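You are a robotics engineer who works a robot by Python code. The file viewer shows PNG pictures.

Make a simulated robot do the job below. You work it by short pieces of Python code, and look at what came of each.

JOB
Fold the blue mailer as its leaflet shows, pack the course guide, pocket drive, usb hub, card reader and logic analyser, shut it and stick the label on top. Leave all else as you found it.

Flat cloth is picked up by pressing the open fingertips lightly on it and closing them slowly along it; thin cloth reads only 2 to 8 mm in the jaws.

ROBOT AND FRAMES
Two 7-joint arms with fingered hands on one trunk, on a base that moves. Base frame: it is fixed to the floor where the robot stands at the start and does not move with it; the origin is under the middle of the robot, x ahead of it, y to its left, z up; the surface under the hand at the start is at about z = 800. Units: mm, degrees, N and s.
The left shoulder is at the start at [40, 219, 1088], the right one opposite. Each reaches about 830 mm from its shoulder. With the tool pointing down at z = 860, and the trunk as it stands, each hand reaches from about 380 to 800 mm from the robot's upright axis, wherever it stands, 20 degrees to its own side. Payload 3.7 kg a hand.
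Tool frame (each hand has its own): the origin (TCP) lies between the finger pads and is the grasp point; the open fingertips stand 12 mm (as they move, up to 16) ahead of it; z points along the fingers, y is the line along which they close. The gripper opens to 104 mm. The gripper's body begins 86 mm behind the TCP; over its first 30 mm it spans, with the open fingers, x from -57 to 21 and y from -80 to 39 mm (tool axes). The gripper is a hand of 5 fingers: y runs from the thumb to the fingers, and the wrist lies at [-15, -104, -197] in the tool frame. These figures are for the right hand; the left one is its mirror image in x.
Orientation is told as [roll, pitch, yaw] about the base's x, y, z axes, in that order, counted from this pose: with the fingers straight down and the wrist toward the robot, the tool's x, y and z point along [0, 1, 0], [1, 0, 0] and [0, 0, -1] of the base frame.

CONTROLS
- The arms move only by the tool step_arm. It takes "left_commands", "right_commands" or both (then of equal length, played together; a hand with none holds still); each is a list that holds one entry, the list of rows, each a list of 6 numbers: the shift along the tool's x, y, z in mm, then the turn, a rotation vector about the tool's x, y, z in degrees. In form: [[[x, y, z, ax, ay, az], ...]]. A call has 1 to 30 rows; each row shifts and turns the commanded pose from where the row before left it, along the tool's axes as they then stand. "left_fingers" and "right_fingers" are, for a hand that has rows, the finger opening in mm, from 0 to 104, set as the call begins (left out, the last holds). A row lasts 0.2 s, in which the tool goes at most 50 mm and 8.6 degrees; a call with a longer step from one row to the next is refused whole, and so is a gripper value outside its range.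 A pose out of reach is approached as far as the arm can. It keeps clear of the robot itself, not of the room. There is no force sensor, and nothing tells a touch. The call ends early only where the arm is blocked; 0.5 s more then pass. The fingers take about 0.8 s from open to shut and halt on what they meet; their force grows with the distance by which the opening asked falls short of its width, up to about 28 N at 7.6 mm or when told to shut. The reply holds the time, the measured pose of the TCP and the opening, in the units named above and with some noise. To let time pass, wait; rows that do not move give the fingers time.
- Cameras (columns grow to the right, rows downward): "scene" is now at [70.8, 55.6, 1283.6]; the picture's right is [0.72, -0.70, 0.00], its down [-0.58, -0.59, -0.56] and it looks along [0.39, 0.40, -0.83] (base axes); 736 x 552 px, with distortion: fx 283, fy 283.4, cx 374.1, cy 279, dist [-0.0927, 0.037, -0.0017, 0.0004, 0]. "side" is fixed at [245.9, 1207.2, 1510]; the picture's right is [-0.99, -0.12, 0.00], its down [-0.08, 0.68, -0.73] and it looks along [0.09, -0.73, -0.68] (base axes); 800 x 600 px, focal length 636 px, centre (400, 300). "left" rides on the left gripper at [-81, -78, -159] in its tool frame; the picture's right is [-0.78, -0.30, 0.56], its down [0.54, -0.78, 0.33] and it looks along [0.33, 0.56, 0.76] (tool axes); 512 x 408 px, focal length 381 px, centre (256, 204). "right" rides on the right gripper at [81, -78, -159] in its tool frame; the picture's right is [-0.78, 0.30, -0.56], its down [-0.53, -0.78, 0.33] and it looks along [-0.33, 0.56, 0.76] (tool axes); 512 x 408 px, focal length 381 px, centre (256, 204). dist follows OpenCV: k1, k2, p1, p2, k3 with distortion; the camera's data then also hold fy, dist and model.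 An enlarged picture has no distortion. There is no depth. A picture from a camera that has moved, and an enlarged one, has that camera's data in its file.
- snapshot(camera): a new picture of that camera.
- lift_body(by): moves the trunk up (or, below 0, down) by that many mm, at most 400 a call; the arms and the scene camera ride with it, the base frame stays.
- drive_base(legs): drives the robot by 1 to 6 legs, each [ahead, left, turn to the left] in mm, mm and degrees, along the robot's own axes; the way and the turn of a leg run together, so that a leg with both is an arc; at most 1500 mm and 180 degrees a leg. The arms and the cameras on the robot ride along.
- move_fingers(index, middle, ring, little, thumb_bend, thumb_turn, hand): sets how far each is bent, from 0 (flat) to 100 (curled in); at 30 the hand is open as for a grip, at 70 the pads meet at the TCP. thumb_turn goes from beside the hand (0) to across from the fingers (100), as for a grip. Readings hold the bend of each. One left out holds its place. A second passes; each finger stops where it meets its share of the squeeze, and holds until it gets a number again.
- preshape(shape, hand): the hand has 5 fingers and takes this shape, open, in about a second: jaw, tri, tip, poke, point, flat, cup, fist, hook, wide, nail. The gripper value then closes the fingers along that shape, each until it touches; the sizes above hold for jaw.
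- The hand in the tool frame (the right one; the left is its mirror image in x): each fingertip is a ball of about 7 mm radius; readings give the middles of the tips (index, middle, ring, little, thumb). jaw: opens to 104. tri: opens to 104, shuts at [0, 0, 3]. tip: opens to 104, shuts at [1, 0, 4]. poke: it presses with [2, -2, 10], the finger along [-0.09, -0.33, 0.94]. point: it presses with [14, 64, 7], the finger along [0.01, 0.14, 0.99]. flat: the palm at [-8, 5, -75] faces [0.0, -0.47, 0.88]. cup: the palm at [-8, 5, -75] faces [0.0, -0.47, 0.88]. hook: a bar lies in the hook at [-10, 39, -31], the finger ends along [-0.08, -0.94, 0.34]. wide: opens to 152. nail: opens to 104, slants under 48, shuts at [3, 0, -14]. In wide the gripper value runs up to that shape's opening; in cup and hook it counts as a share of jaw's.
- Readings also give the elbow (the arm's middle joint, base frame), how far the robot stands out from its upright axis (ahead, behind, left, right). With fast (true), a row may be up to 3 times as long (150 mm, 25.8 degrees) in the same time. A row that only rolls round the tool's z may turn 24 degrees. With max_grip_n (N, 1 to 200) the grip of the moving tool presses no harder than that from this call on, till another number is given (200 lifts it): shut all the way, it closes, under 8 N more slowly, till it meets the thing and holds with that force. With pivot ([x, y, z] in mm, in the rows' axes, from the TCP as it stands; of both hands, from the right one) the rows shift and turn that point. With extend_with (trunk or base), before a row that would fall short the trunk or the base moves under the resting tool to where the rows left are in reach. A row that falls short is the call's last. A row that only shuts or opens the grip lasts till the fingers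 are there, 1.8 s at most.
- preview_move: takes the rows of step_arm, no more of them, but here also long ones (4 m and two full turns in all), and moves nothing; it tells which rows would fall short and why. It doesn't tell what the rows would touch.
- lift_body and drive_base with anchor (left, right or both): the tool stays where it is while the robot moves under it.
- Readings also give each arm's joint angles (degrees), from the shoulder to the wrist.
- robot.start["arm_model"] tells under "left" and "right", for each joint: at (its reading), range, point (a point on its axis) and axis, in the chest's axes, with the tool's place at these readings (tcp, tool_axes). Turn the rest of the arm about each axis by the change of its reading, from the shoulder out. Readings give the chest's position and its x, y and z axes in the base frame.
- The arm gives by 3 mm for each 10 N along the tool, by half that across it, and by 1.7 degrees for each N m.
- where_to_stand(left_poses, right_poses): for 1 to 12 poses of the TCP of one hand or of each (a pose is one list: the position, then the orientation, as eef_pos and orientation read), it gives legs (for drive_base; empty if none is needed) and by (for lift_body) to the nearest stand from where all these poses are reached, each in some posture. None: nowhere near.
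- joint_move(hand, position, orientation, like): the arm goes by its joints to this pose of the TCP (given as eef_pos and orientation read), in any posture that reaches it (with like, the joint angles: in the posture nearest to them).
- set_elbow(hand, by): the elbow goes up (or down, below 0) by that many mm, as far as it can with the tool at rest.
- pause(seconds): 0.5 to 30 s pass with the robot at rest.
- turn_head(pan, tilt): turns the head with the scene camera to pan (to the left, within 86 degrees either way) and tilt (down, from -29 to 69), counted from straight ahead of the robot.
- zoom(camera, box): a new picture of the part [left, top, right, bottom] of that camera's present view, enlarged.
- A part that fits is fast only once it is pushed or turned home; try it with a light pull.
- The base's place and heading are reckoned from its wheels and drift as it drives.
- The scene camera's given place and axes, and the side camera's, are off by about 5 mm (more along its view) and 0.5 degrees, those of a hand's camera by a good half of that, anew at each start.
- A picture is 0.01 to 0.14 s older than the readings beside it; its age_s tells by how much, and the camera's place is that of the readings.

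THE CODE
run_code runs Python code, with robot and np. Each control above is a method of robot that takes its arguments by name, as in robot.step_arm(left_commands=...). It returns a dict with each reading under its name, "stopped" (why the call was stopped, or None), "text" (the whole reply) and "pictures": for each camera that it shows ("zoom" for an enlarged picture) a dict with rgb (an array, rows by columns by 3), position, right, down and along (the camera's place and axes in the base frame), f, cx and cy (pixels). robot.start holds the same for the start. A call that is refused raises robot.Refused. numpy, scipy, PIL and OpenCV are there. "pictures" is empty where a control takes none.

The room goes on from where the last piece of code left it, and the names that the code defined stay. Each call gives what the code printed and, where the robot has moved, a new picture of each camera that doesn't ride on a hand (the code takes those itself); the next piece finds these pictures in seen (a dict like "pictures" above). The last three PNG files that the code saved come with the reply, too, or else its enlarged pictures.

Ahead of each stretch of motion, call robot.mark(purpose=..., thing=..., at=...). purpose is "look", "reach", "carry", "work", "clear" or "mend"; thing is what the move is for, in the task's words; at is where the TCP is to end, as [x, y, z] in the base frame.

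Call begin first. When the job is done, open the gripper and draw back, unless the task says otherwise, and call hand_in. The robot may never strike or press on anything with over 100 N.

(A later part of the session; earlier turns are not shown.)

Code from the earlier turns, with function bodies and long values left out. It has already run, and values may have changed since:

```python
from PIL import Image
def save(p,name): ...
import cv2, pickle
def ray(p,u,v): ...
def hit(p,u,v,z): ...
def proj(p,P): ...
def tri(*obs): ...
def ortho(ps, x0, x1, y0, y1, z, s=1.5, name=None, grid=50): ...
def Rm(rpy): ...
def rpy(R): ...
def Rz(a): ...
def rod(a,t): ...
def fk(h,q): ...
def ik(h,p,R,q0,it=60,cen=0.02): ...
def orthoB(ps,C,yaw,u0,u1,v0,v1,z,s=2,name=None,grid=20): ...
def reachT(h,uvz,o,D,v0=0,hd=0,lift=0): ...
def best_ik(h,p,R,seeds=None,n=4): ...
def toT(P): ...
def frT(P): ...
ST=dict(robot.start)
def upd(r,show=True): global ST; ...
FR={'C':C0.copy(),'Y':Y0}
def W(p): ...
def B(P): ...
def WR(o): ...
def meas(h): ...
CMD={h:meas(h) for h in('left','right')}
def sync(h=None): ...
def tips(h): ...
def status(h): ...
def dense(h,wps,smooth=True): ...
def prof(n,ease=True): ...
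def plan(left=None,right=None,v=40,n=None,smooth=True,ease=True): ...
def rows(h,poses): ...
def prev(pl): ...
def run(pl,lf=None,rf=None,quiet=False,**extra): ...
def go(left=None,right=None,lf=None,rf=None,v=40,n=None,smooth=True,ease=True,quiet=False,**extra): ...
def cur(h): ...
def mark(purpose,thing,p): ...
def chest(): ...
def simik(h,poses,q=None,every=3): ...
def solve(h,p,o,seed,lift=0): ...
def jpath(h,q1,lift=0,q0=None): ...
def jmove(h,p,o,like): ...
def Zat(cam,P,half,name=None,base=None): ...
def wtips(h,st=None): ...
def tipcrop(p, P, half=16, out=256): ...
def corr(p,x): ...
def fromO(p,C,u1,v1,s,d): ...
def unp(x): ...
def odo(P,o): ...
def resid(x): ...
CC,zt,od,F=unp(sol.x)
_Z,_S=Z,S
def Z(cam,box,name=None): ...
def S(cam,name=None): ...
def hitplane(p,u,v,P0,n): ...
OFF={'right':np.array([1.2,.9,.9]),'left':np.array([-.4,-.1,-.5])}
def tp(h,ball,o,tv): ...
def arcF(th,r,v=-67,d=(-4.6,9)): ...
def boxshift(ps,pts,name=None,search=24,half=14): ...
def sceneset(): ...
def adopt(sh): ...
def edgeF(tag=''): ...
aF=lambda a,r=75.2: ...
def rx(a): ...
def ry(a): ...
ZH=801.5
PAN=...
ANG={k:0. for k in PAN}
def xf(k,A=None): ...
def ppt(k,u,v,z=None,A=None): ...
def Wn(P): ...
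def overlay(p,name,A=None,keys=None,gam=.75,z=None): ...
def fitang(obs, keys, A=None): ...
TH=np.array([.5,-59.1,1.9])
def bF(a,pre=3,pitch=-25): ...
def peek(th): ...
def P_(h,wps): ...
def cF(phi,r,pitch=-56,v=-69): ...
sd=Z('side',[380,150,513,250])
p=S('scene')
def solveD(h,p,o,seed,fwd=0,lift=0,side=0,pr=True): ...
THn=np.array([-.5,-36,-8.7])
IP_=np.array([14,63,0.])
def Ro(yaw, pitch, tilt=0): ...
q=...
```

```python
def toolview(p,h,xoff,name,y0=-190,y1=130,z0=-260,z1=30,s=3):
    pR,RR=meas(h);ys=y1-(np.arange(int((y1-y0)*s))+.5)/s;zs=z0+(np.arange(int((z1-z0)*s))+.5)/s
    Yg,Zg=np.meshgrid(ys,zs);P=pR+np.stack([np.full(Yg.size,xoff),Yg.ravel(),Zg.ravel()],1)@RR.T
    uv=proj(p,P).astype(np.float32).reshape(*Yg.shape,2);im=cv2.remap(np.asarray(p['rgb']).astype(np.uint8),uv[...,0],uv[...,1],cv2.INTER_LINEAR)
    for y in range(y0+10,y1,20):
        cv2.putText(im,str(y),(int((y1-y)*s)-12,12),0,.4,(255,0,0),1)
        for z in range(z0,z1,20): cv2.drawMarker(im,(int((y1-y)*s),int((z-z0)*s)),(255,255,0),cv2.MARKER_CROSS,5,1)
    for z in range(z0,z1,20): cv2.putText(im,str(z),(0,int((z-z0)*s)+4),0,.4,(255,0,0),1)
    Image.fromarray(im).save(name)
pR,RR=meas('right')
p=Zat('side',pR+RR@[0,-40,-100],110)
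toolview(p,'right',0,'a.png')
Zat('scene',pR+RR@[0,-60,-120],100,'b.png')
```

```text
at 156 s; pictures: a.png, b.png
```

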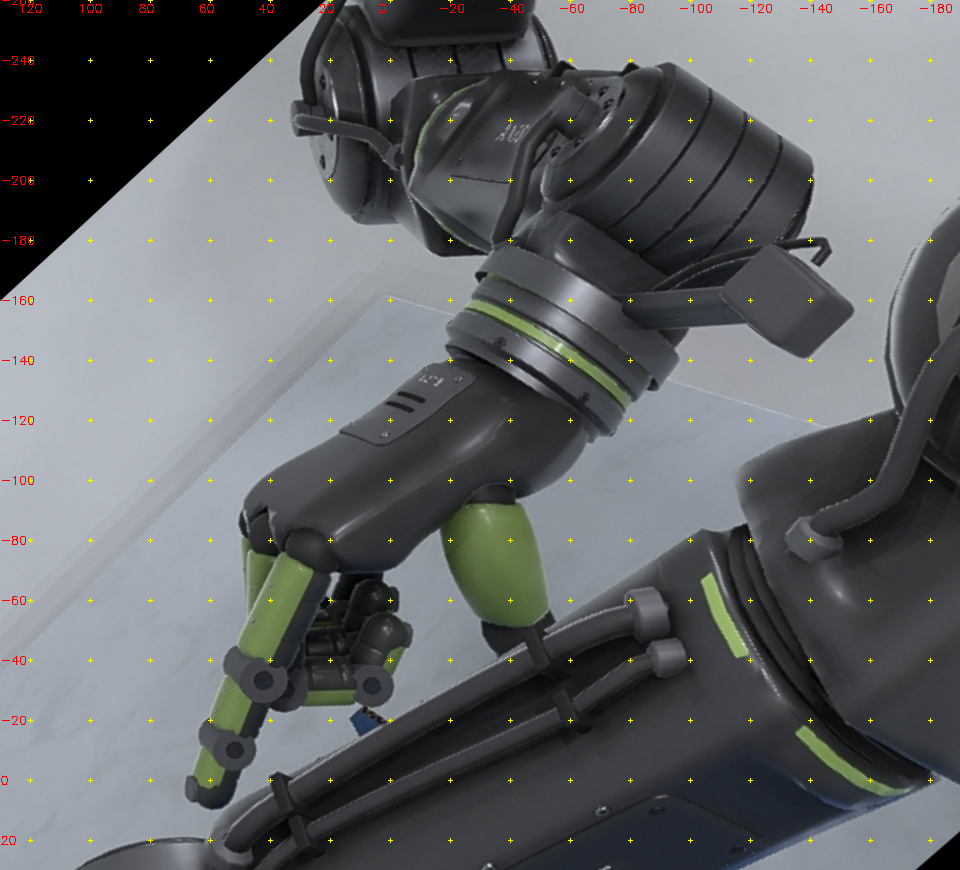

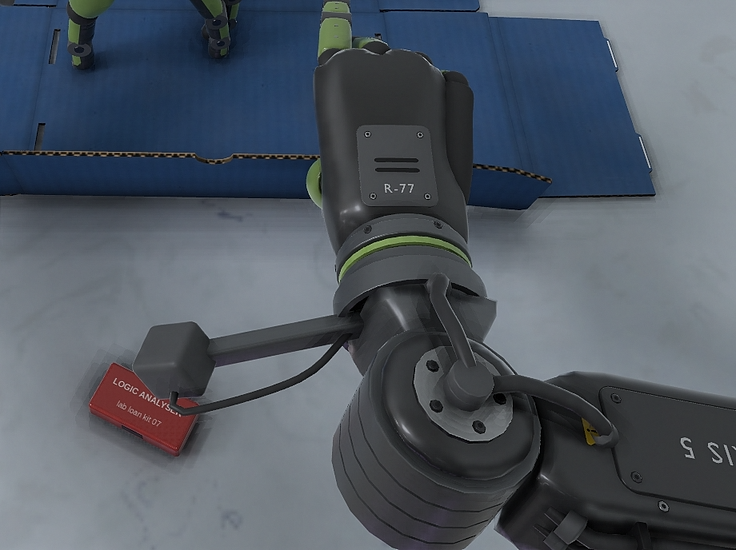

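```python
TIPS={'nail':[[0,58,2],[-9,-3,-45],[-26,-7,-50],[-37,-9,-56],[.3,-59,1.9]],
'nail56':[[-.6,35.5,-8.3],[-9,-3,-45],[-26,-7,-50],[-37,-9,-56],[-.5,-36,-8.7]],
'thumb':[[6,-3,-45],[-9,-3,-45],[-26,-7,-50],[-37,-9,-56],[.3,-59,1.9]],
'jaw':[[6,59,3],[-11,59,4],[-28,60,0],[-43,57,-19],[0,-60,2]],
'point':[[14,63,0],[-9,-3,-45],[-26,-7,-50],[-37,-9,-56],[0,-20,-30]]}
def jawtips(g): 
    a=g/2+7.3;return [[6,a,4.5],[-11,a,4.3],[-27,a+1,.3],[-42,a-1,-12-7*max(0,g-70)/34],[0,-a,3]]
_HS={}
def chain(base,tip,Ls,cpl,sgn):
    best=None
    for b in np.radians(np.arange(-5,125,1.5)):
        ang=np.cumsum([0,cpl[0]*b,cpl[1]*b])*sgn;pts=np.cumsum(np.array(Ls)[:,None]*np.stack([np.sin(ang),np.cos(ang)],1),0)
        e=abs(np.linalg.norm(pts[-1])-np.linalg.norm(tip[1:]-base[1:]))
        if best is None or e<best[0]-.3: best=(e,pts)
    pts=best[1];d=tip[1:]-base[1:];z=(d[1]+1j*d[0])/(pts[-1][1]+1j*pts[-1][0]);q=(pts[:,1]+1j*pts[:,0])*z
    f=np.cumsum(Ls)/sum(Ls);return [base]+[np.array([base[0]+(tip[0]-base[0])*f[i],base[1]+q[i].imag,base[2]+q[i].real]) for i in range(3)]
def hsph(h,tp_):
    key=(h,str(tp_))
    if key in _HS: return _HS[key]
    T=np.array(TIPS[tp_] if isinstance(tp_,str) else tp_,float);S_=[];N=[]
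    def add(n,c,r): S_.append([*c,r]);N.append(n)
    add('flange',(-15,-58,-138),34);add('flange',(-15,-72,-155),37);add('wrist',(-15,-104,-197),53);add('cam',(86,-88,-171),25);add('bracket',(45,-85,-165),14)
    for x in(5,-18,-41):
        for y,z in((22,-85),(2,-91),(-18,-104),(-38,-116)): add('palm',(x,y,z),16)
    for i,(nm,bs,Ls) in enumerate((('index',(11,28,-77),(45,26,15.5)),('middle',(-9,30,-80),(48,29,16)),('ring',(-28,28,-78),(45,27,15.5)),('little',(-46,22,-80),(38,21,15)))):
        J=chain(np.array(bs,float),T[i],Ls,(1,.65),-1)
        for a,b,ra,rb,n in zip(J[:-1],J[1:],(10,8.5,7.5),(8.5,7.5,6.8),(5,3,2)):
            for t in np.arange(1,n+1)/n: add(nm+('tip' if b is J[-1] and t==1 else ''),a+(b-a)*t,ra+(rb-ra)*t)
    J=chain(np.array([0,-32,-95.]),T[4],(47,32,21),(.3,1),1)
    for a,b,ra,rb,n in zip(J[:-1],J[1:],(18,10,8.7),(13,8.7,7.4),(4,4,3)):
        for t in np.arange(1,n+1)/n: add('thumb'+('tip' if b is J[-1] and t==1 else ''),a+(b-a)*t,ra+(rb-ra)*t)
    S_=np.array(S_)
    if h=='left': S_[:,0]*=-1
    _HS[key]=(S_,np.array(N));return _HS[key]
def placed(h,pose,tp_):
    S_,N=hsph(h,tp_);p,o=pose;R=Rm(o) if np.shape(o)==(3,) else o
    return np.array(p)+S_[:,:3]@R.T,S_[:,3],N
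def polydist(Q,poly):
    poly=np.array(poly,float);a=poly;b=np.roll(poly,-1,0);d=b-a
    t=np.clip(((Q[:,None,:2]-a)*d).sum(2)/(d*d).sum(1),0,1);e=np.linalg.norm(Q[:,None,:2]-(a+t[...,None]*d),axis=2).min(1)
    cr=((a[:,1]>Q[:,None,1])!=(b[:,1]>Q[:,None,1]))&(Q[:,None,0]<d[:,0]*(Q[:,None,1]-a[:,1])/np.where(d[:,1]==0,1e-9,d[:,1])+a[:,0])
    e[cr.sum(1)%2==1]=0;return np.hypot(e,np.maximum(abs(Q[:,2]-ZH)-1.5,0))
ROOM={'C':FR['C'].copy(),'Y':FR['Y']}   # frame in which the room is measured
def toRoom(P): return (Wn(P)-ROOM['C'])@Rz(ROOM['Y'])
def boxd(Q,lo,hi): return np.linalg.norm(np.maximum(np.maximum(np.array(lo)-Q,Q-np.array(hi)),0),axis=1)
def envd(P):
    Q=toRoom(P);out={'table':boxd(Q,(-312,-590,760),(368,1100,800)),'backwall':388-Q[:,0],'rightwall':Q[:,1]+640,'dispenser':boxd(Q,(120,268,800),(285,392,884))}
    a=np.arctan2(150,267);L=(Q-[-83,0,800])@ry(np.degrees(a))
    out['leaflet']=np.minimum(boxd(L,(-3,423,0),(4,845,308)),boxd(Q,(-80,423,800),(120,845,804)))
    return out
def clear(h,pose,tp_,A=None,other=None,arm=None,thr=12,skip=()):
    P,r,N=placed(h,pose,tp_);res={}
    if arm is not None:
        e,w=arm;ts=np.linspace(0,1,7)[:-1];P=np.vstack([P,e+(w-e)*ts[:,None]]);r=np.r_[r,60,55,48,45,45,45];N=np.r_[N,['elbow']+['forearm']*5]
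    D=envd(P)
    for k in PAN:
        R,t=xf(k,A);D[k]=polydist((P-t)@R,PAN[k][3])
    if other is not None:
        P2,r2,N2=placed(*other);dd=np.linalg.norm(P[:,None]-P2[None],axis=2)-r2;D['other']=dd.min(1)
    for k,d in D.items():
        if k in skip: continue
        d=d-r
        for n in set(N[d<thr]): res[k+':'+str(n)]=round(float(d[N==n].min()))
    return dict(sorted(res.items(),key=lambda t:t[1]))
def armpts(h,q,fwd=0,lift=0,side=0):
    c,Rc=chest();c=c+[0,0,lift]+Rz(FR['Y'])@np.array([fwd,side,0]);x,R,P,_=fk(h,q);return B(c+Rc@P[3]),B(c+Rc@P[5])
def under(k,u,v,A,r=7.4): return ppt(k,u,v,800-r,A)
HOLD=([-28,48,811],ry(-22)@Rm([0,-3,-88]))
print('hold',clear('left',HOLD,jawtips(84),dict(ANG,Bk=105,lid=20,wR=25),thr=20))
for th,lid,w,o in((0,0,12,Ro(62,-55)),(15,3,18,Ro(65,-60,10)),(35,8,22,Ro(70,-65,25)),(60,12,25,Ro(75,-70,45)),(85,16,28,Ro(80,-70,62)),(105,20,30,Ro(80,-70,75))):
    A=dict(ANG,Bk=th,lid=lid,wR=w);b=under('wR',215,-162,A);ps=tp('right',b,o,TH)
    print(th,np.round(b),clear('right',ps,'nail',A,('left',HOLD,jawtips(84)),thr=15))
```

```text
hold {'floor:thumbtip': -5, 'table:thumbtip': -2, 'floor:indextip': -2, 'table:indextip': 1, 'floor:thumb': 1, 'table:thumb': 4, 'floor:middletip': 4, 'floor:index': 4, 'table:middletip': 7, 'table:index': 7, 'floor:middle': 11, 'table:middle': 14, 'floor:ringtip': 14, 'table:ringtip': 17, 'wL:wrist': 18, 'F:palm': 20}
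0 [ 215. -163.  803.] {'wR:thumb': -8, 'table:thumbtip': -5, 'wR:thumbtip': 0, 'table:thumb': 1}
15 [ 208. -162.  845.] {'wR:thumb': -8, 'wR:thumbtip': 0}
35 [ 179. -162.  891.] {'wR:thumb': -7, 'wR:thumbtip': 0}
60 [ 126. -161.  926.] {'wR:thumb': -6, 'wR:thumbtip': 0}
85 [  63. -161.  931.] {'wR:thumb': -5, 'wR:thumbtip': 0, 'wR:little': 12, 'wR:ring': 12}
105 [  16. -160.  913.] {'table:cam': -14, 'wR:thumb': -3, 'wR:thumbtip': 0, 'iR:cam': 1, 'wR:ring': 1, 'wR:little': 7, 'wR:middle': 13}
at 156 s; pictures: none, as the robot has not moved
```

```python
def minclr(h,pose,tp_,A,keys,ex='thumb'):
    P,r,N=placed(h,pose,tp_);m=np.array([not n.startswith(ex) for n in N]);D=envd(P);out=min((D['table']-r)[m].min(),(D['backwall']-r).min())
    sh=1e9
    for k in keys:
        R,t=xf(k,A);d=polydist((P-t)@R,PAN[k][3])-r;out=min(out,d[m].min());sh=min(sh,d[~m].min())
    return out,sh
sh_R=np.array([-440+40,-222,1157.])
for th,lid,w in((20,4,18),(35,8,22),(50,10,24),(65,13,26),(80,15,28),(100,20,30)):
    A=dict(ANG,Bk=th,lid=lid,wR=w);res=[]
    for uv in((222,-164),):
      b=under('wR',*uv,A)
      for yaw in(50,62,74,86):
        for pit in(-50,-60,-70,-80,-90,-100):
          for tl in(-20,0,20):
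            o=Ro(yaw,pit,tl);ps=tp('right',b,o,TH);c,s=minclr('right',ps,'thumb',A,('wR','lid','eBR','tuck','iR'))
            wr=ps[0]+o@[-15,-104,-197];d=np.linalg.norm(wr-sh_R)
            if d<595: res.append((round(min(c,12)+min(s,0)*1.5),round(c),round(s),yaw,pit,tl,round(d),round(wr[2])))
    res.sort(reverse=True);print(th,np.round(b),res[:9])
```

```text
20 [ 209. -164.  860.] [(0, 45, -8, 62, -50, 20, 572, 923), (0, 44, -8, 50, -50, 20, 546, 912), (0, 37, -8, 62, -60, 20, 593, 890), (0, 33, -8, 50, -60, 0, 559, 921), (0, 33, -8, 50, -70, 0, 571, 886), (0, 31, -8, 62, -60, 0, 594, 921), (0, 29, -8, 62, -50, 0, 585, 953), (0, 29, -8, 50, -50, 0, 552, 953), (0, 28, -8, 50, -80, -20, 571, 892)]
35 [ 184. -164.  897.] [(5, 19, -5, 62, -90, -20, 579, 882), (2, 33, -7, 62, -70, 20, 579, 893), (2, 24, -7, 62, -80, 0, 584, 887), (1, 29, -7, 50, -80, 0, 548, 887), (1, 23, -7, 50, -90, -20, 540, 894), (1, 11, -7, 62, -80, -20, 573, 916), (0, 33, -8, 50, -60, 20, 527, 915), (0, 31, -8, 62, -60, 20, 555, 927), (0, 30, -8, 86, -50, 20, 594, 985)]
50 [ 152. -163.  922.] [(11, 11, 0, 74, -90, -20, 581, 893), (8, 20, -3, 62, -100, -20, 549, 873), (7, 7, 0, 74, -100, -20, 587, 860), (6, 22, -4, 62, -90, 0, 563, 877), (6, 20, -4, 74, -80, 20, 595, 898), (6, 12, -3, 62, -90, -20, 540, 907), (6, 10, -3, 74, -80, 0, 584, 912), (3, 26, -6, 62, -80, 20, 566, 884), (3, 22, -6, 50, -100, -20, 512, 885)]
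65 [ 114. -163.  936.] [(12, 19, 0, 74, -90, 20, 580, 881), (12, 19, 0, 74, -100, -20, 548, 875), (12, 17, 0, 86, -90, -20, 582, 894), (12, 13, 0, 74, -90, 0, 560, 892), (11, 11, 0, 86, -80, -20, 579, 927), (11, 11, 0, 74, -90, -20, 541, 908), (10, 14, -1, 62, -100, -20, 509, 888), (9, 9, 0, 86, -100, -20, 586, 862), (8, 13, -3, 62, -90, 0, 524, 892)]
80 [  74. -162.  939.] [(12, 32, 0, 86, -90, -20, 547, 897), (12, 29, 0, 86, -80, -20, 543, 930), (12, 26, 0, 74, -90, -20, 506, 911), (12, 25, 0, 86, -70, -20, 541, 963), (12, 25, 0, 74, -80, -20, 501, 944), (12, 25, 0, 74, -100, -20, 513, 878), (12, 23, 0, 74, -70, -20, 499, 978), (12, 23, 0, 50, -50, -20, 428, 1063), (12, 21, 0, 62, -60, -20, 458, 1023)]
100 [  21. -162.  924.] [(12, 52, 0, 86, -80, -20, 505, 914), (12, 49, 0, 74, -80, -20, 464, 929), (12, 48, 0, 86, -70, -20, 500, 948), (12, 46, 0, 74, -70, -20, 459, 962), (12, 45, 0, 62, -70, -20, 417, 976), (12, 45, 0, 62, -80, -20, 422, 943), (12, 43, 0, 86, -60, -20, 497, 980), (12, 43, 0, 74, -60, -20, 456, 994), (12, 43, 0, 62, -60, -20, 416, 1008)]
at 156 s; pictures: none, as the robot has not moved
```

```python
ps=tp('right',[112,-188,850],Ro(62,-10),THn)
pl=plan(left=[([28,50,830],[0,0,-80]),([-28,48,826],HOLD[1])],right=[tp('right',[-140,-78,885],[0,-42,0],TH),tp('right',[-105,-130,925],[0,-30,15],TH),tp('right',[20,-185,905],Ro(45,-15),TH),ps],v=42)
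for i in range(0,len(pl['right']),2):
    p_,R_=pl['right'][i];pl_,Rl_=pl['left'][i];c=clear('right',(B(p_),Rz(-FR['Y'])@R_),'nail',ANG,('left',(B(pl_),Rz(-FR['Y'])@Rl_),jawtips(84)),thr=12)
    if c: print(i,c)
prev(pl)
mark('reach','blue mailer back wall',ps[0]+[90,0,0])
run(pl,rf=56)
r=upd(robot.drive_base(legs=[[90,0,0]],anchor='left'));sync();status('left');status('right');print(B([*ST['robot x, y, heading'][:2],0]),ST['robot x, y, heading'][2]-FR['Y'],ST['chest position'])
```

```text
every row is in reach
left fingertips at the last pose, as now bent (base frame): [[384.0, 93.0, 823.0], [398.0, 99.0, 830.0], [413.0, 101.0, 839.0], [421.0, 103.0, 859.0], [367.0, 187.0, 819.0]]
right fingertips at the last pose, as now bent (base frame): [[590.0, 34.0, 856.0], [580.0, -36.0, 893.0], [595.0, -44.0, 900.0], [606.0, -50.0, 907.0], [560.0, -78.0, 835.0]]
left: tcp[-28.8  49.4 827.1] rpy[ 22.   -3.6 -89. ] d(meas-cmd)[-0.8  1.4  1.1] dang[-0.1  0.   0.3] gap 82.2 q[ 57.  36. -72.  97.  72. -45. -44.] elbow[-274.  395. 1019.]
   index [-32.7   0.1 824.5] mid [-17.    0.7 830.3] thumb [-28.   99.7 820.6] | tool [-6.5, 49.0, 3.5] [0.3, -50.6, 3.7]
right: tcp[ 129.1 -154.   849.6] rpy[ 0.2 -9.9 61.9] d(meas-cmd)[0.1 1.1 1.9] dang[ 0.   0.2 -0.1] gap 55.7 q[ 69.  26. -66.  42. 107. -57. -62.] elbow[-209. -339. 1063.]
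   index [ 144.2 -125.3  863.3] mid [ 131.4 -168.5  895. ] thumb [ 111.2 -186.5  852.4] | tool [0.2, 34.4, -7.9] [0.5, -36.0, -9.1]
left: tcp[-29.7  49.4 826.2] rpy[ 21.9  -3.5 -89. ] d(meas-cmd)[0. 0. 0.] dang[ 0.  0. -0.] gap 82.2 q[ 50.  43. -72. 117.  57. -47. -27.] elbow[-224.  426. 1006.]
   index [-33.6   0.1 823.5] mid [-17.9   0.7 829.3] thumb [-28.9  99.8 819.8] | tool [-6.5, 49.0, 3.5] [0.3, -50.6, 3.7]
right: tcp[ 216.9 -150.6  849. ] rpy[ 0.1 -9.8 61.8] d(meas-cmd)[0. 0. 0.] dang[-0.  0. -0.] gap 55.7 q[ 69.  26. -66.  42. 107. -57. -62.] elbow[-123. -331. 1059.]
   index [ 232.1 -121.8  862.6] mid [ 219.1 -164.9  894.5] thumb [ 198.9 -183.   851.8] | tool [0.2, 34.4, -7.9] [0.5, -36.0, -9.1]
[-448.9    0.3    0. ] 1.09893951672408 [-17.6, 2.3, 1158.3]
at 163 s; pictures: scene, side
```

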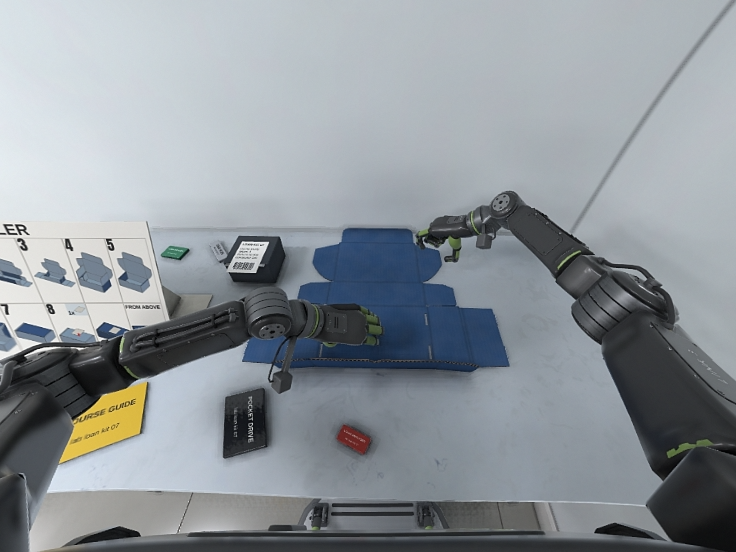

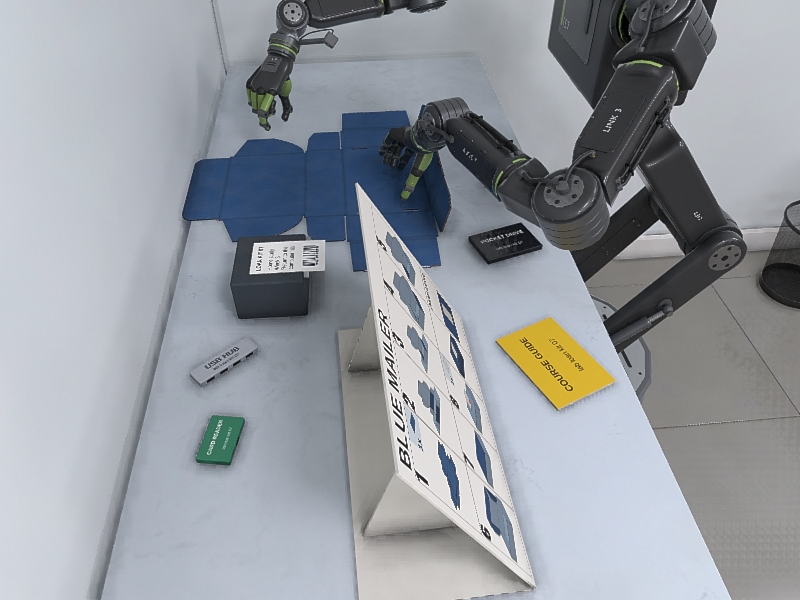

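```python
ss=[Z('scene',b) for b in ([230,215,520,432],[385,265,520,366],[300,215,450,327])]
sh=boxshift(ss,[(75,-289),(-70,-289),(285,184),(228,184),(228,-184),(140,-200),(380,100),(43,-120),(-43,-120)],'a.png')
adopt(sh);ROOM['C']=FR['C'].copy();ROOM['Y']=FR['Y']
sh2=boxshift([Z('side',[175,105,425,292])],[(75,-289),(285,-184),(228,-184),(140,-200),(380,100),(380,-100),(313,114)])
overlay(S('right'),'b.png')
```

```text
(75, -289) [0.5 0.5] 0.99
(-70, -289) [0.5 1. ] 0.98
(285, 184) [ 0.5 14.5] 0.62
(228, 184) [19.  -2.5] 0.29
(228, -184) [-2.5  2. ] 0.96
(140, -200) [0.5 0.5] 1.0
(380, 100) [0.5 0.5] 0.99
(43, -120) [1.5 1. ] 0.77
(-43, -120) [ -6.5 -19.5] 0.41
shift [-0.1  0.9] turn -0.01
(75, -289) [ 1.5 -0.5] 0.99
(285, -184) [ 2.5 -1.5] 0.98
(228, -184) [ 4.5 -0.5] 0.97
(140, -200) [ 2.  -0.5] 0.98
(380, 100) [2.5 2. ] 0.8
(380, -100) [ 2.5 -2. ] 0.95
(313, 114) [3.5 2. ] 0.95
shift [ 2.7 -0.1] turn -0.02
at 163 s; pictures: a.png, b.png
```

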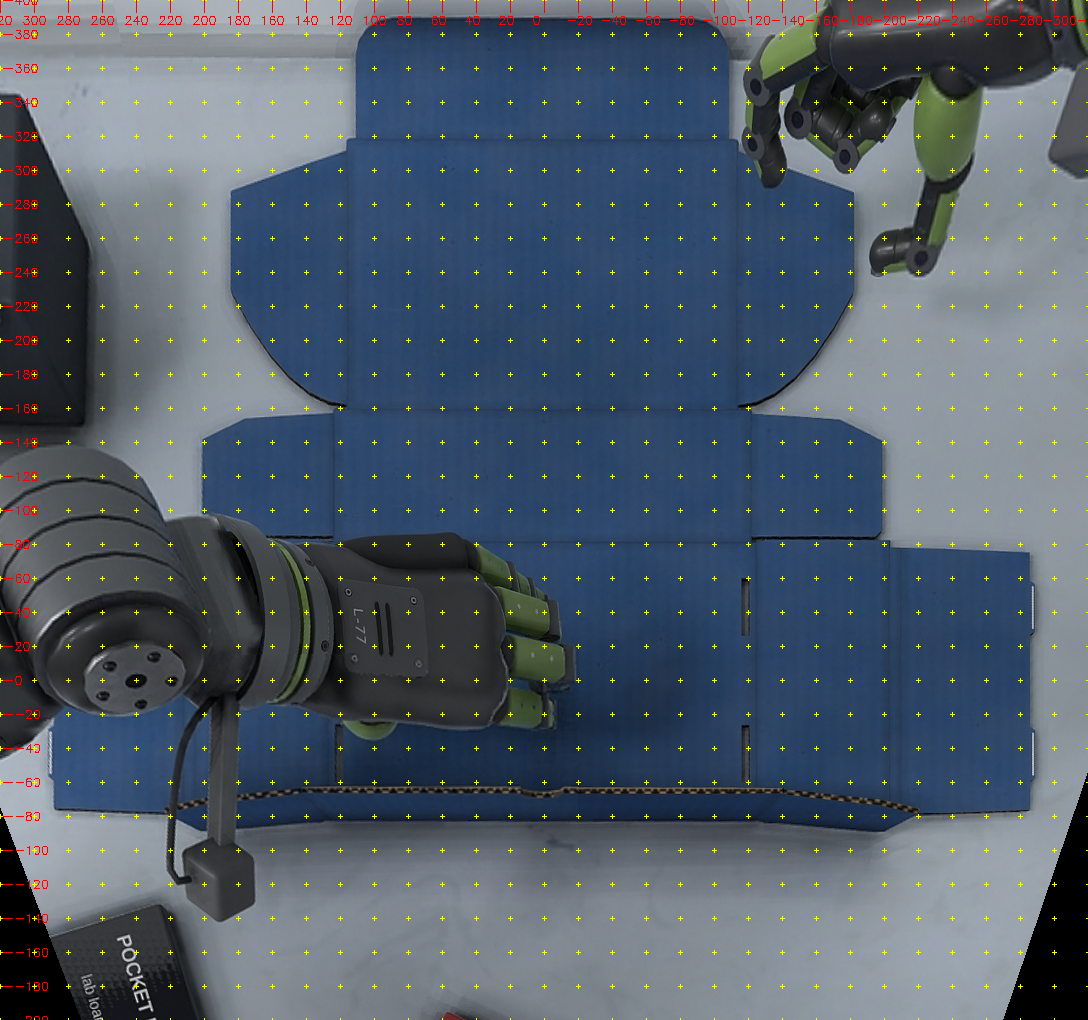

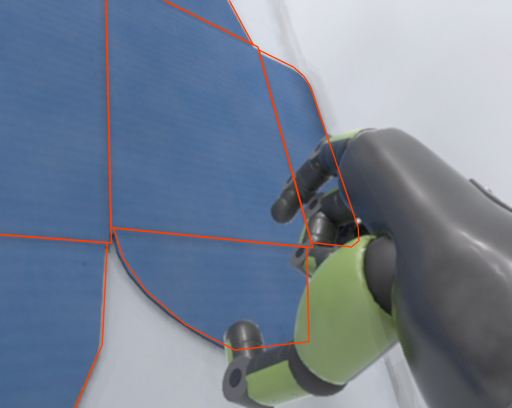

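```python
SIDE=[-Rz(FR['Y'])@np.array([2.7,0,0])]
def fixs(cam,p):
    p=corr(p,CC[cam])
    if cam=='side': p['position']=p['position']+SIDE[0]
    return p
def Z(cam,box,name=None): return fixs(cam,_Z(cam,box,name))
def S(cam,name=None): return fixs(cam,_S(cam,name))
OFF['left']=np.zeros(3)
def ep(h,E,yaw,d,z,pitch,tv,tilt=0):
    return tp(h,[E[0]+d*np.cos(np.radians(yaw)),E[1]+d*np.sin(np.radians(yaw)),z],Ro(yaw,pitch,tilt),tv)
E=(214,-175.5);yw=64
HOLD=([-28,48,810.8],ry(-22)@Rm([0,-1,-88]))
mark('reach','blue mailer back wall',ep('right',E,yw,-13,807,-10,THn)[0])
go(left=[HOLD],right=[ep('right',E,yw,-15,825,-10,THn),ep('right',E,yw,-13,806.5,-10,THn)],n=6)
mark('work','blue mailer back wall',ep('right',E,yw,-16,826,-10,THn)[0])
run(P_('right',[ep('right',E,yw,d,z,-10,THn) for d,z in((-5,806.5),(2,806.5),(3,806.5),(3,812),(3.5,820),(4.5,827),(-6,829),(-16,826))]))
a=Zat('side',W([210,-160,815]),67);overlay(a,'a.png',dict(ANG,wR=6));overlay(Zat('right',W([210,-165,805]),110),'b.png',dict(ANG,wR=6))
```

```text
left: tcp[-27.8  48.8 815.3] rpy[ 22.4  -1.7 -88.3] d(meas-cmd)[0.2 0.8 4.5] dang[-0.  -0.4  0.2] gap 84.9 q[ 49.  42. -73. 116.  53. -48. -26.] elbow[-221.  420. 1003.]
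   index [-31.   -0.4 811. ] mid [-15.4   0.2 816.9] thumb [-27.4  99.4 811.5] | tool [-6.5, 49.0, 3.5] [0.9, -50.6, 2.9]
right: tcp[ 225.  -154.   805.2] rpy[  0.  -10.1  63.8] d(meas-cmd)[ 0.9 -0.3  1. ] dang[ 0.1 -0.  -0.2] gap 55.7 q[ 69.  14. -62.  17. 110. -61. -80.] elbow[-107. -272. 1056.]
   index [ 239.1 -124.8  819. ] mid [ 227.6 -168.5  850.6] thumb [ 208.2 -187.   807.8] | tool [0.2, 34.4, -7.9] [0.5, -36.0, -9.1]
right: tcp[ 228.9 -146.4  806.5] rpy[  0.  -10.   63.8] d(meas-cmd)[  6.1  10.1 -17.2] dang[ 0.  -0.  -0.2] gap 56.3 q[ 73.   8. -65.   3. 116. -63. -87.] elbow[ -94. -241. 1073.]
   index [ 243.  -117.1  820.3] mid [ 231.5 -160.8  851.9] thumb [ 212.1 -179.4  809.2] | tool [0.2, 34.4, -7.9] [0.5, -36.0, -9.1]
at 166 s; pictures: scene, side, a.png, b.png
```

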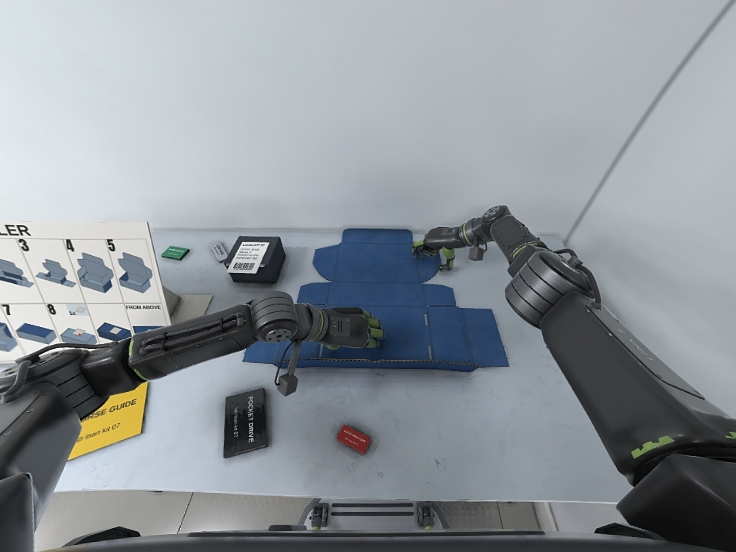

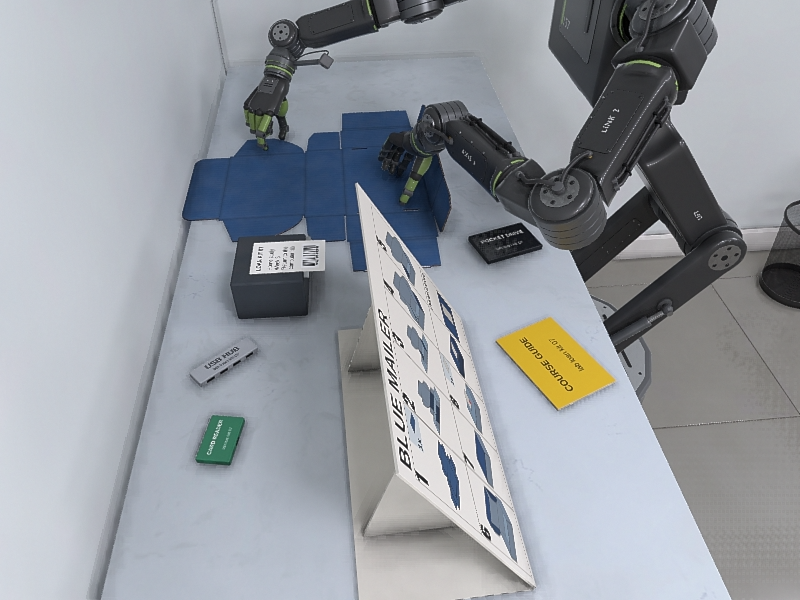

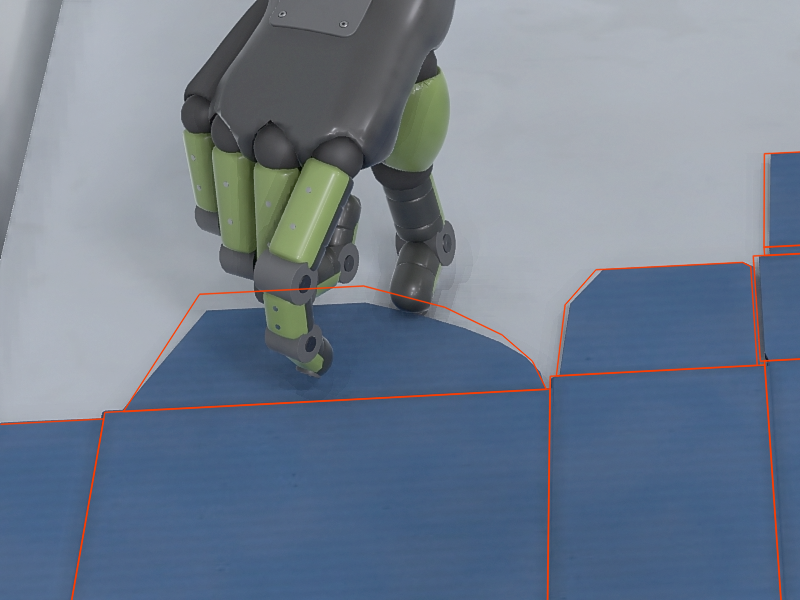

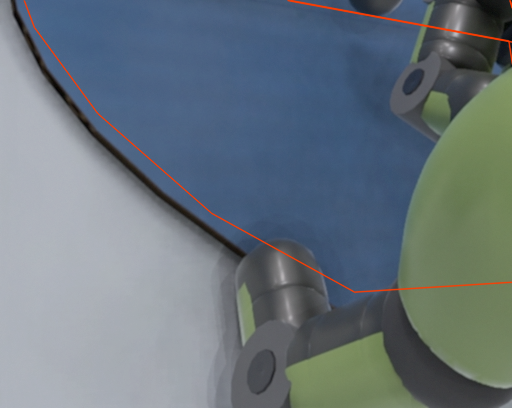

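```python
print(ST['text'][:600]);print([k for k in ST if not k.startswith(('left_','right_'))])
sync('right')
q=np.array([60,25,-50,50,100,-55,-65.])
for lift in(-70,):
  for a in [ep('right',E,yw,3,807,-10,THn),ep('right',E,yw,-3,807,-3,TH),ep('right',E,yw,2,810,-55,TH),tp('right',[209,-164,860],Ro(62,-65),TH),tp('right',[184,-164,897],Ro(64,-82),TH),tp('right',[152,-163,922],Ro(70,-88),TH),tp('right',[74,-162,939],Ro(76,-85,-10),TH),tp('right',[21,-162,924],Ro(80,-70,-15),TH)]:
    q=solveD('right',*a,q,0,lift)
solveD('left',*HOLD,np.array(ST['left_joint angles']),0,-70)
```

```text
time_s: 165.9
left_eef_pos: [376.2, 142.5, 815.5]
left_orientation: [22.5, -1.7, -75.6]
left_finger_gap: 84.9
left_shape: jaw
left_bend: [38.0, 38.0, 38.0, 38.0, 37.0, 99.0]
left_fingertips: [[-6.5, 49.0, 3.5], [10.2, 49.0, 4.0], [27.6, 48.8, -0.3], [43.1, 49.7, -15.1], [0.9, -49.5, 2.7]]
left_joint angles: [49.4, 41.9, -73.3, 115.7, 53.5, -48.1, -26.4]
left_elbow: [101.9, 461.9, 1005.9]
right_eef_pos: [669.7, 9.3, 806.5]
right_orientation: [0.0, -10.0, 76.7]
right_finger_gap: 56.3
right_shape: nail
right_bend: [53.0, 93.0, 95.0, 96.0, 38.0, 100.0]
right_fingertips: [[0.2, 34.4, -7.9], [-8.7, 
['stopped', 'text', 'time_s', 'right hand out of reach, approached as far as the arm can', "right joints allow a turn about the tool's z of", 'trunk travel left (down, up)', 'robot x, y, heading', 'stands out', 'chest position', 'chest axes', 'head pan, tilt']
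right [ 231. -139.  805.] [ -0. -10.  64.] err 0 m 30 [ 69.  17. -47.  32.  90. -66. -65.] elb [-108. -295.  992.] wr [ 184. -269.  981.]
right [ 239. -125.  812.] [ 0. -3. 64.] err 0 m 15 [ 77.   8. -47.  17.  83. -69. -67.] elb [ -90. -246. 1029.] wr [ 202. -235. 1003.]
right [ 230. -145.  860.] [  0. -55.  64.] err 0 m 30 [ 54.  15.  -1.  32. 103. -75. -94.] elb [-140. -295.  924.] wr [ 146. -350.  887.]
right [ 220. -144.  914.] [  0. -65.  62.] err 0 m 34 [ 48.  11.   9.  47. 102. -74. -88.] elb [-157. -281.  895.] wr [ 129. -348.  903.]
right [ 187. -159.  956.] [ -0. -82.  64.] err 0 m 30 [ 44.   7.  20.  52. 110. -82. -89.] elb [-170. -261.  875.] wr [ 109. -354.  880.]
right [ 153. -163.  981.] [  0. -88.  70.] err 0 m 29 [ 42.   6.  21.  56. 115. -86. -84.] elb [-178. -258.  866.] wr [  98. -357.  884.]
right [  86. -159.  997.] [ 53. -78.  24.] err 0 m 32 [ 30.   9.  17.  81. 116. -79. -60.] elb [-229. -273.  827.] wr [  36. -362.  918.]
right [  39. -144.  977.] [ 34. -63.  48.] err 0 m 37 [ 25.  19.   9.  92. 114. -78. -47.] elb [-253. -322.  827.] wr [   8. -364.  954.]
left [-28.  48. 811.] [ 22.  -2. -89.] err 0 m 23 [ 55.  43. -68. 121.  61. -56. -24.] elb [-207.  423.  957.] wr [-91. 156. 996.]
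at 166 s; pictures: none, as the robot has not moved
```

```python
def run(pl,lf=None,rf=None,quiet=False,check=True,**extra):
    n=len(next(iter(pl.values())))
    for i in range(0,n,30):
        kw={h+'_commands':[rows(h,ps[i:i+30])] for h,ps in pl.items()}
        if check:
            pv=robot.preview_move(**kw)
            if 'fall short' in pv['text']: raise RuntimeError(pv['text'][:700])
        if lf is not None and i==0: kw['left_fingers']=float(lf)
        if rf is not None and i==0: kw['right_fingers']=float(rf)
        r=upd(robot.step_arm(**kw,**extra))
        odd=[k for k in r if ' hand' in k or 'reach' in k or 'block' in k]
        if r.get('stopped') or odd:
            print('!!',r.get('stopped'),{k:r[k] for k in odd})
            for h in pl: status(h);sync(h)
            raise RuntimeError('call ended early')
        for h,ps in pl.items(): CMD[h]=ps[i:i+30][-1]
    if not quiet:
        for h in pl: status(h)
    return r
mark('reach','blue mailer back wall',cur('right')[0])
r=upd(robot.lift_body(by=-65,anchor='both'));status('left');status('right');print(ST['chest position'])
Zat('right',wtips('right')[4],60,'b.png')
```

```text
left: tcp[-28.4  48.5 816.3] rpy[ 22.5  -1.8 -88.6] d(meas-cmd)[-0.4  0.5  5.5] dang[-0.1 -0.5 -0.1] gap 81.9 q[ 50.  42. -73. 116.  54. -49. -26.] elbow[-217.  420.  995.]
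   index [-30.7  -1.2 812.3] mid [-16.3  -0.1 818. ] thumb [-29.2  99.  812.9] | tool [-5.4, 49.5, 3.8] [-0.3, -50.5, 1.8]
right: tcp[ 230.7 -148.   806. ] rpy[ 0.2 -9.6 64.3] d(meas-cmd)[ 1.8 -1.6 -0.5] dang[-0.3  0.4  0.5] gap 55.9 q[ 74.   7. -60.   2. 111. -64. -87.] elbow[ -95. -236. 1071.]
   index [ 244.6 -118.6  819.5] mid [ 233.7 -162.2  851.5] thumb [ 213.7 -180.7  808.8] | tool [0.2, 34.4, -7.9] [1.1, -35.8, -8.9]
[-19.5, 3.4, 1150.0]
at 167 s; pictures: scene, side, b.png
```

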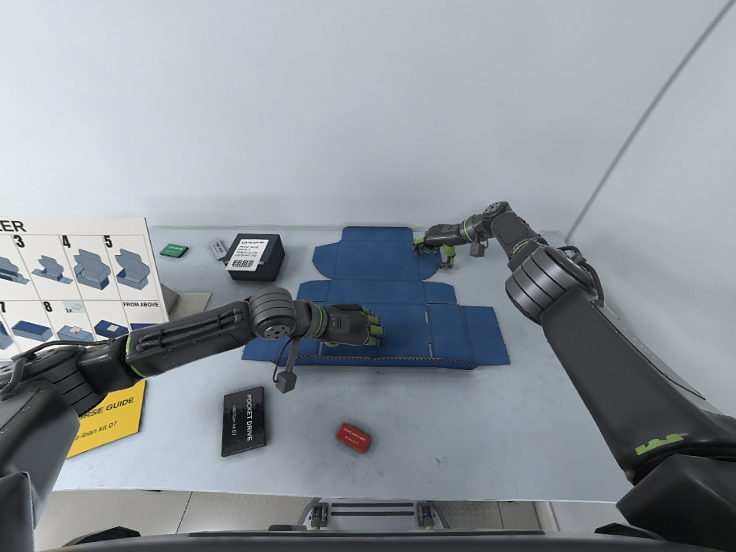

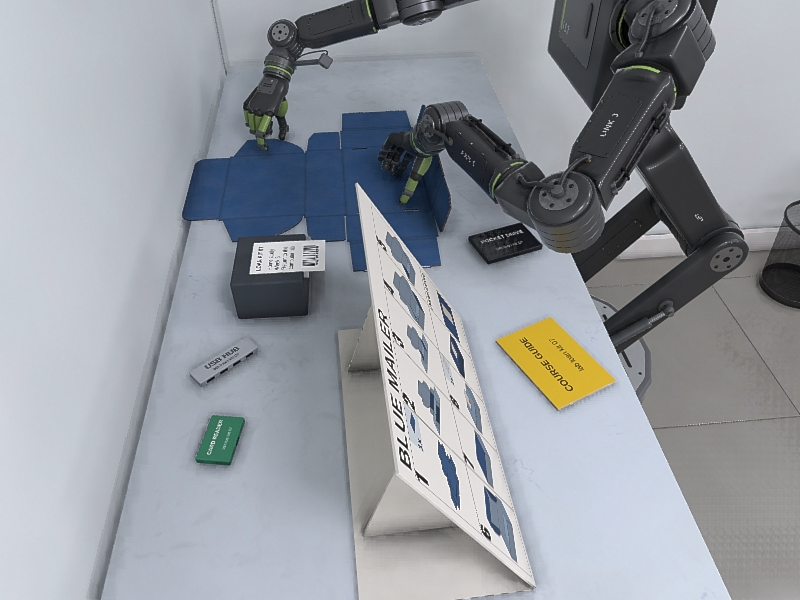

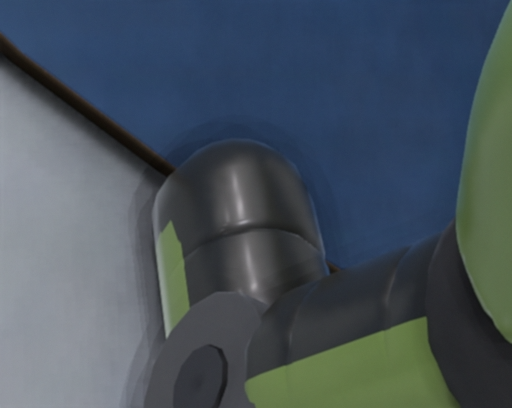

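```python
print(ST['text'][-400:])
sync('right')
mark('mend','blue mailer back wall',ep('right',E,yw,-16,822,-10,THn)[0])
go(right=[ep('right',E,yw,-16,882,-10,THn)],n=5)
r=upd(robot.lift_body(by=-60,anchor='left'));sync('right');status('left');status('right');print(ST['chest position'])
```

```text
7, -64.4, -87.3]
right_elbow: [373.9, -149.9, 1070.6]
right hand out of reach, approached as far as the arm can: row 1
trunk travel left (down, up): [-390.0, 82.0]
robot x, y, heading: [-23.5, 0.1, 14.0]
stands out: [732.0, 351.0, 488.0, 350.0]
chest position: [-19.5, 3.4, 1150.0]
chest axes: [[0.9702, 0.2421, -0.0016], [-0.2421, 0.9702, -0.0003], [0.0015, 0.0007, 1.0]]
head pan, tilt: [0.0, 47.9]
right: tcp[ 220.7 -156.4  880.2] rpy[ -0.  -10.2  63.9] d(meas-cmd)[-2.   0.   0.5] dang[ 0.2 -0.1 -0.1] gap 55.8 q[ 72.  26. -64.  41. 106. -62. -62.] elbow[-119. -334. 1070.]
   index [ 234.8 -127.2  894.1] mid [ 223.3 -171.   925.6] thumb [ 203.7 -189.2  882.6] | tool [0.2, 34.4, -7.9] [0.9, -35.9, -8.9]
left: tcp[-29.   48.2 816.3] rpy[ 22.4  -1.4 -88.5] d(meas-cmd)[-1.   0.2  5.5] dang[ 0.3 -0.4  0. ] gap 83.4 q[ 57.  43. -70. 121.  60. -56. -23.] elbow[-205.  424.  964.]
   index [-31.8  -1.5 811.4] mid [-16.8  -0.5 817.7] thumb [-29.4  98.6 812.5] | tool [-6.1, 49.4, 4.1] [-0.1, -50.5, 2.7]
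right: tcp[ 221.1 -156.8  819.2] rpy[ -0.  -10.2  63.9] d(meas-cmd)[0. 0. 0.] dang[ 0. -0.  0.] gap 55.8 q[ 72.  26. -64.  41. 106. -62. -62.] elbow[-119. -334. 1006.]
   index [ 235.2 -127.6  833.1] mid [ 223.6 -171.3  864.6] thumb [ 204.  -189.6  821.6] | tool [0.2, 34.4, -7.9] [0.9, -35.9, -8.9]
[-19.5, 1.7, 1090.3]
at 170 s; pictures: scene, side
```

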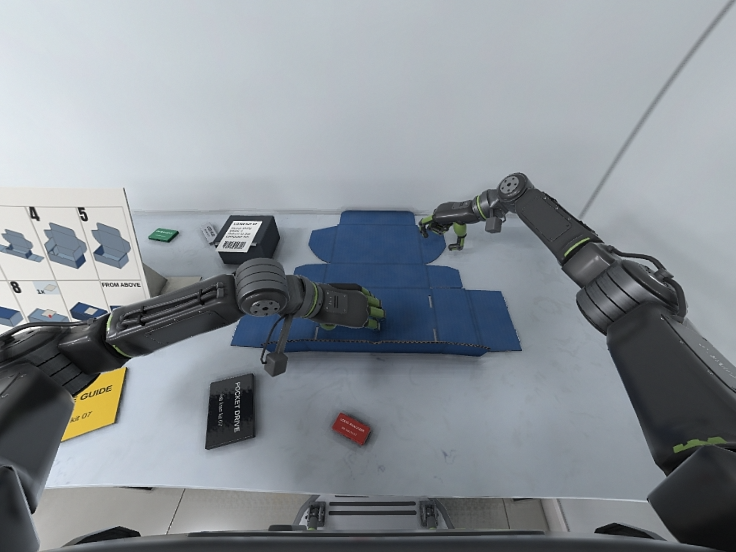

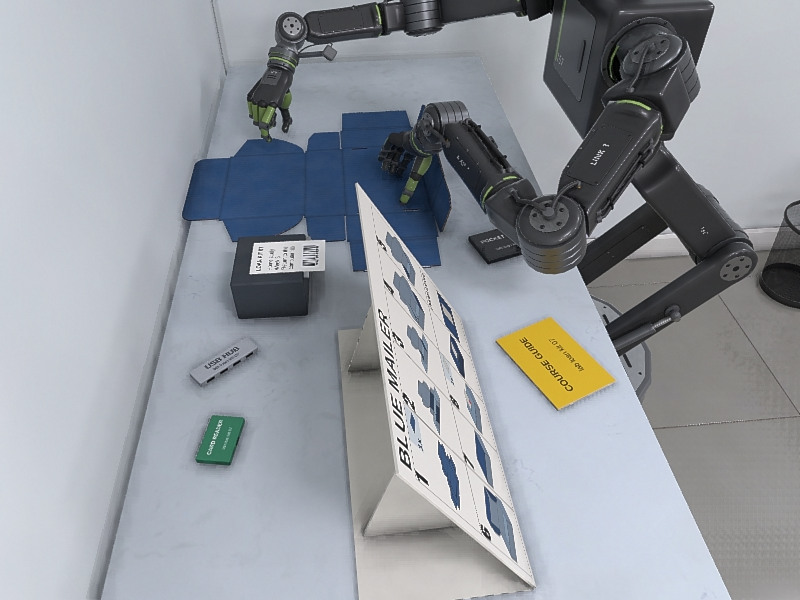

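```python
mark('work','blue mailer back wall',ep('right',E,yw,-16,826,-10,THn)[0])
go(right=[ep('right',E,yw,-12,806.3,-10,THn)],n=4)
run(P_('right',[ep('right',E,yw,d,z,-10,THn) for d,z in((-5,806.3),(1.5,806.3),(3,806.3),(3,812),(3.5,820),(4.5,827),(-6,829),(-16,826))]))
a=Zat('side',W([210,-160,815]),67);overlay(a,'a.png',dict(ANG,wR=6));overlay(Zat('right',W([210,-165,805]),110),'b.png',dict(ANG,wR=6))
```

```text
right: tcp[ 224.6 -152.7  806. ] rpy[ -0.  -10.2  63.9] d(meas-cmd)[0.1 0.2 2. ] dang[ 0.2 -0.1 -0.1] gap 55.9 q[ 72.  23. -63.  36. 106. -62. -65.] elbow[-112. -320. 1005.]
   index [ 238.7 -123.4  819.9] mid [ 227.1 -167.2  851.4] thumb [ 207.5 -185.4  808.4] | tool [0.2, 34.4, -7.9] [0.9, -35.9, -8.9]
right: tcp[ 222.2 -155.5  824.1] rpy[ -0.  -10.2  63.9] d(meas-cmd)[-0.6  0.9  0.4] dang[ 0.2 -0.1 -0.1] gap 55.8 q[ 72.  25. -62.  40. 105. -63. -62.] elbow[-120. -332. 1010.]
   index [ 236.3 -126.3  838. ] mid [ 224.7 -170.1  869.5] thumb [ 206.  -188.1  826.9] | tool [0.2, 34.4, -7.9] [0.2, -35.3, -9.2]
at 173 s; pictures: scene, side, a.png, b.png
```

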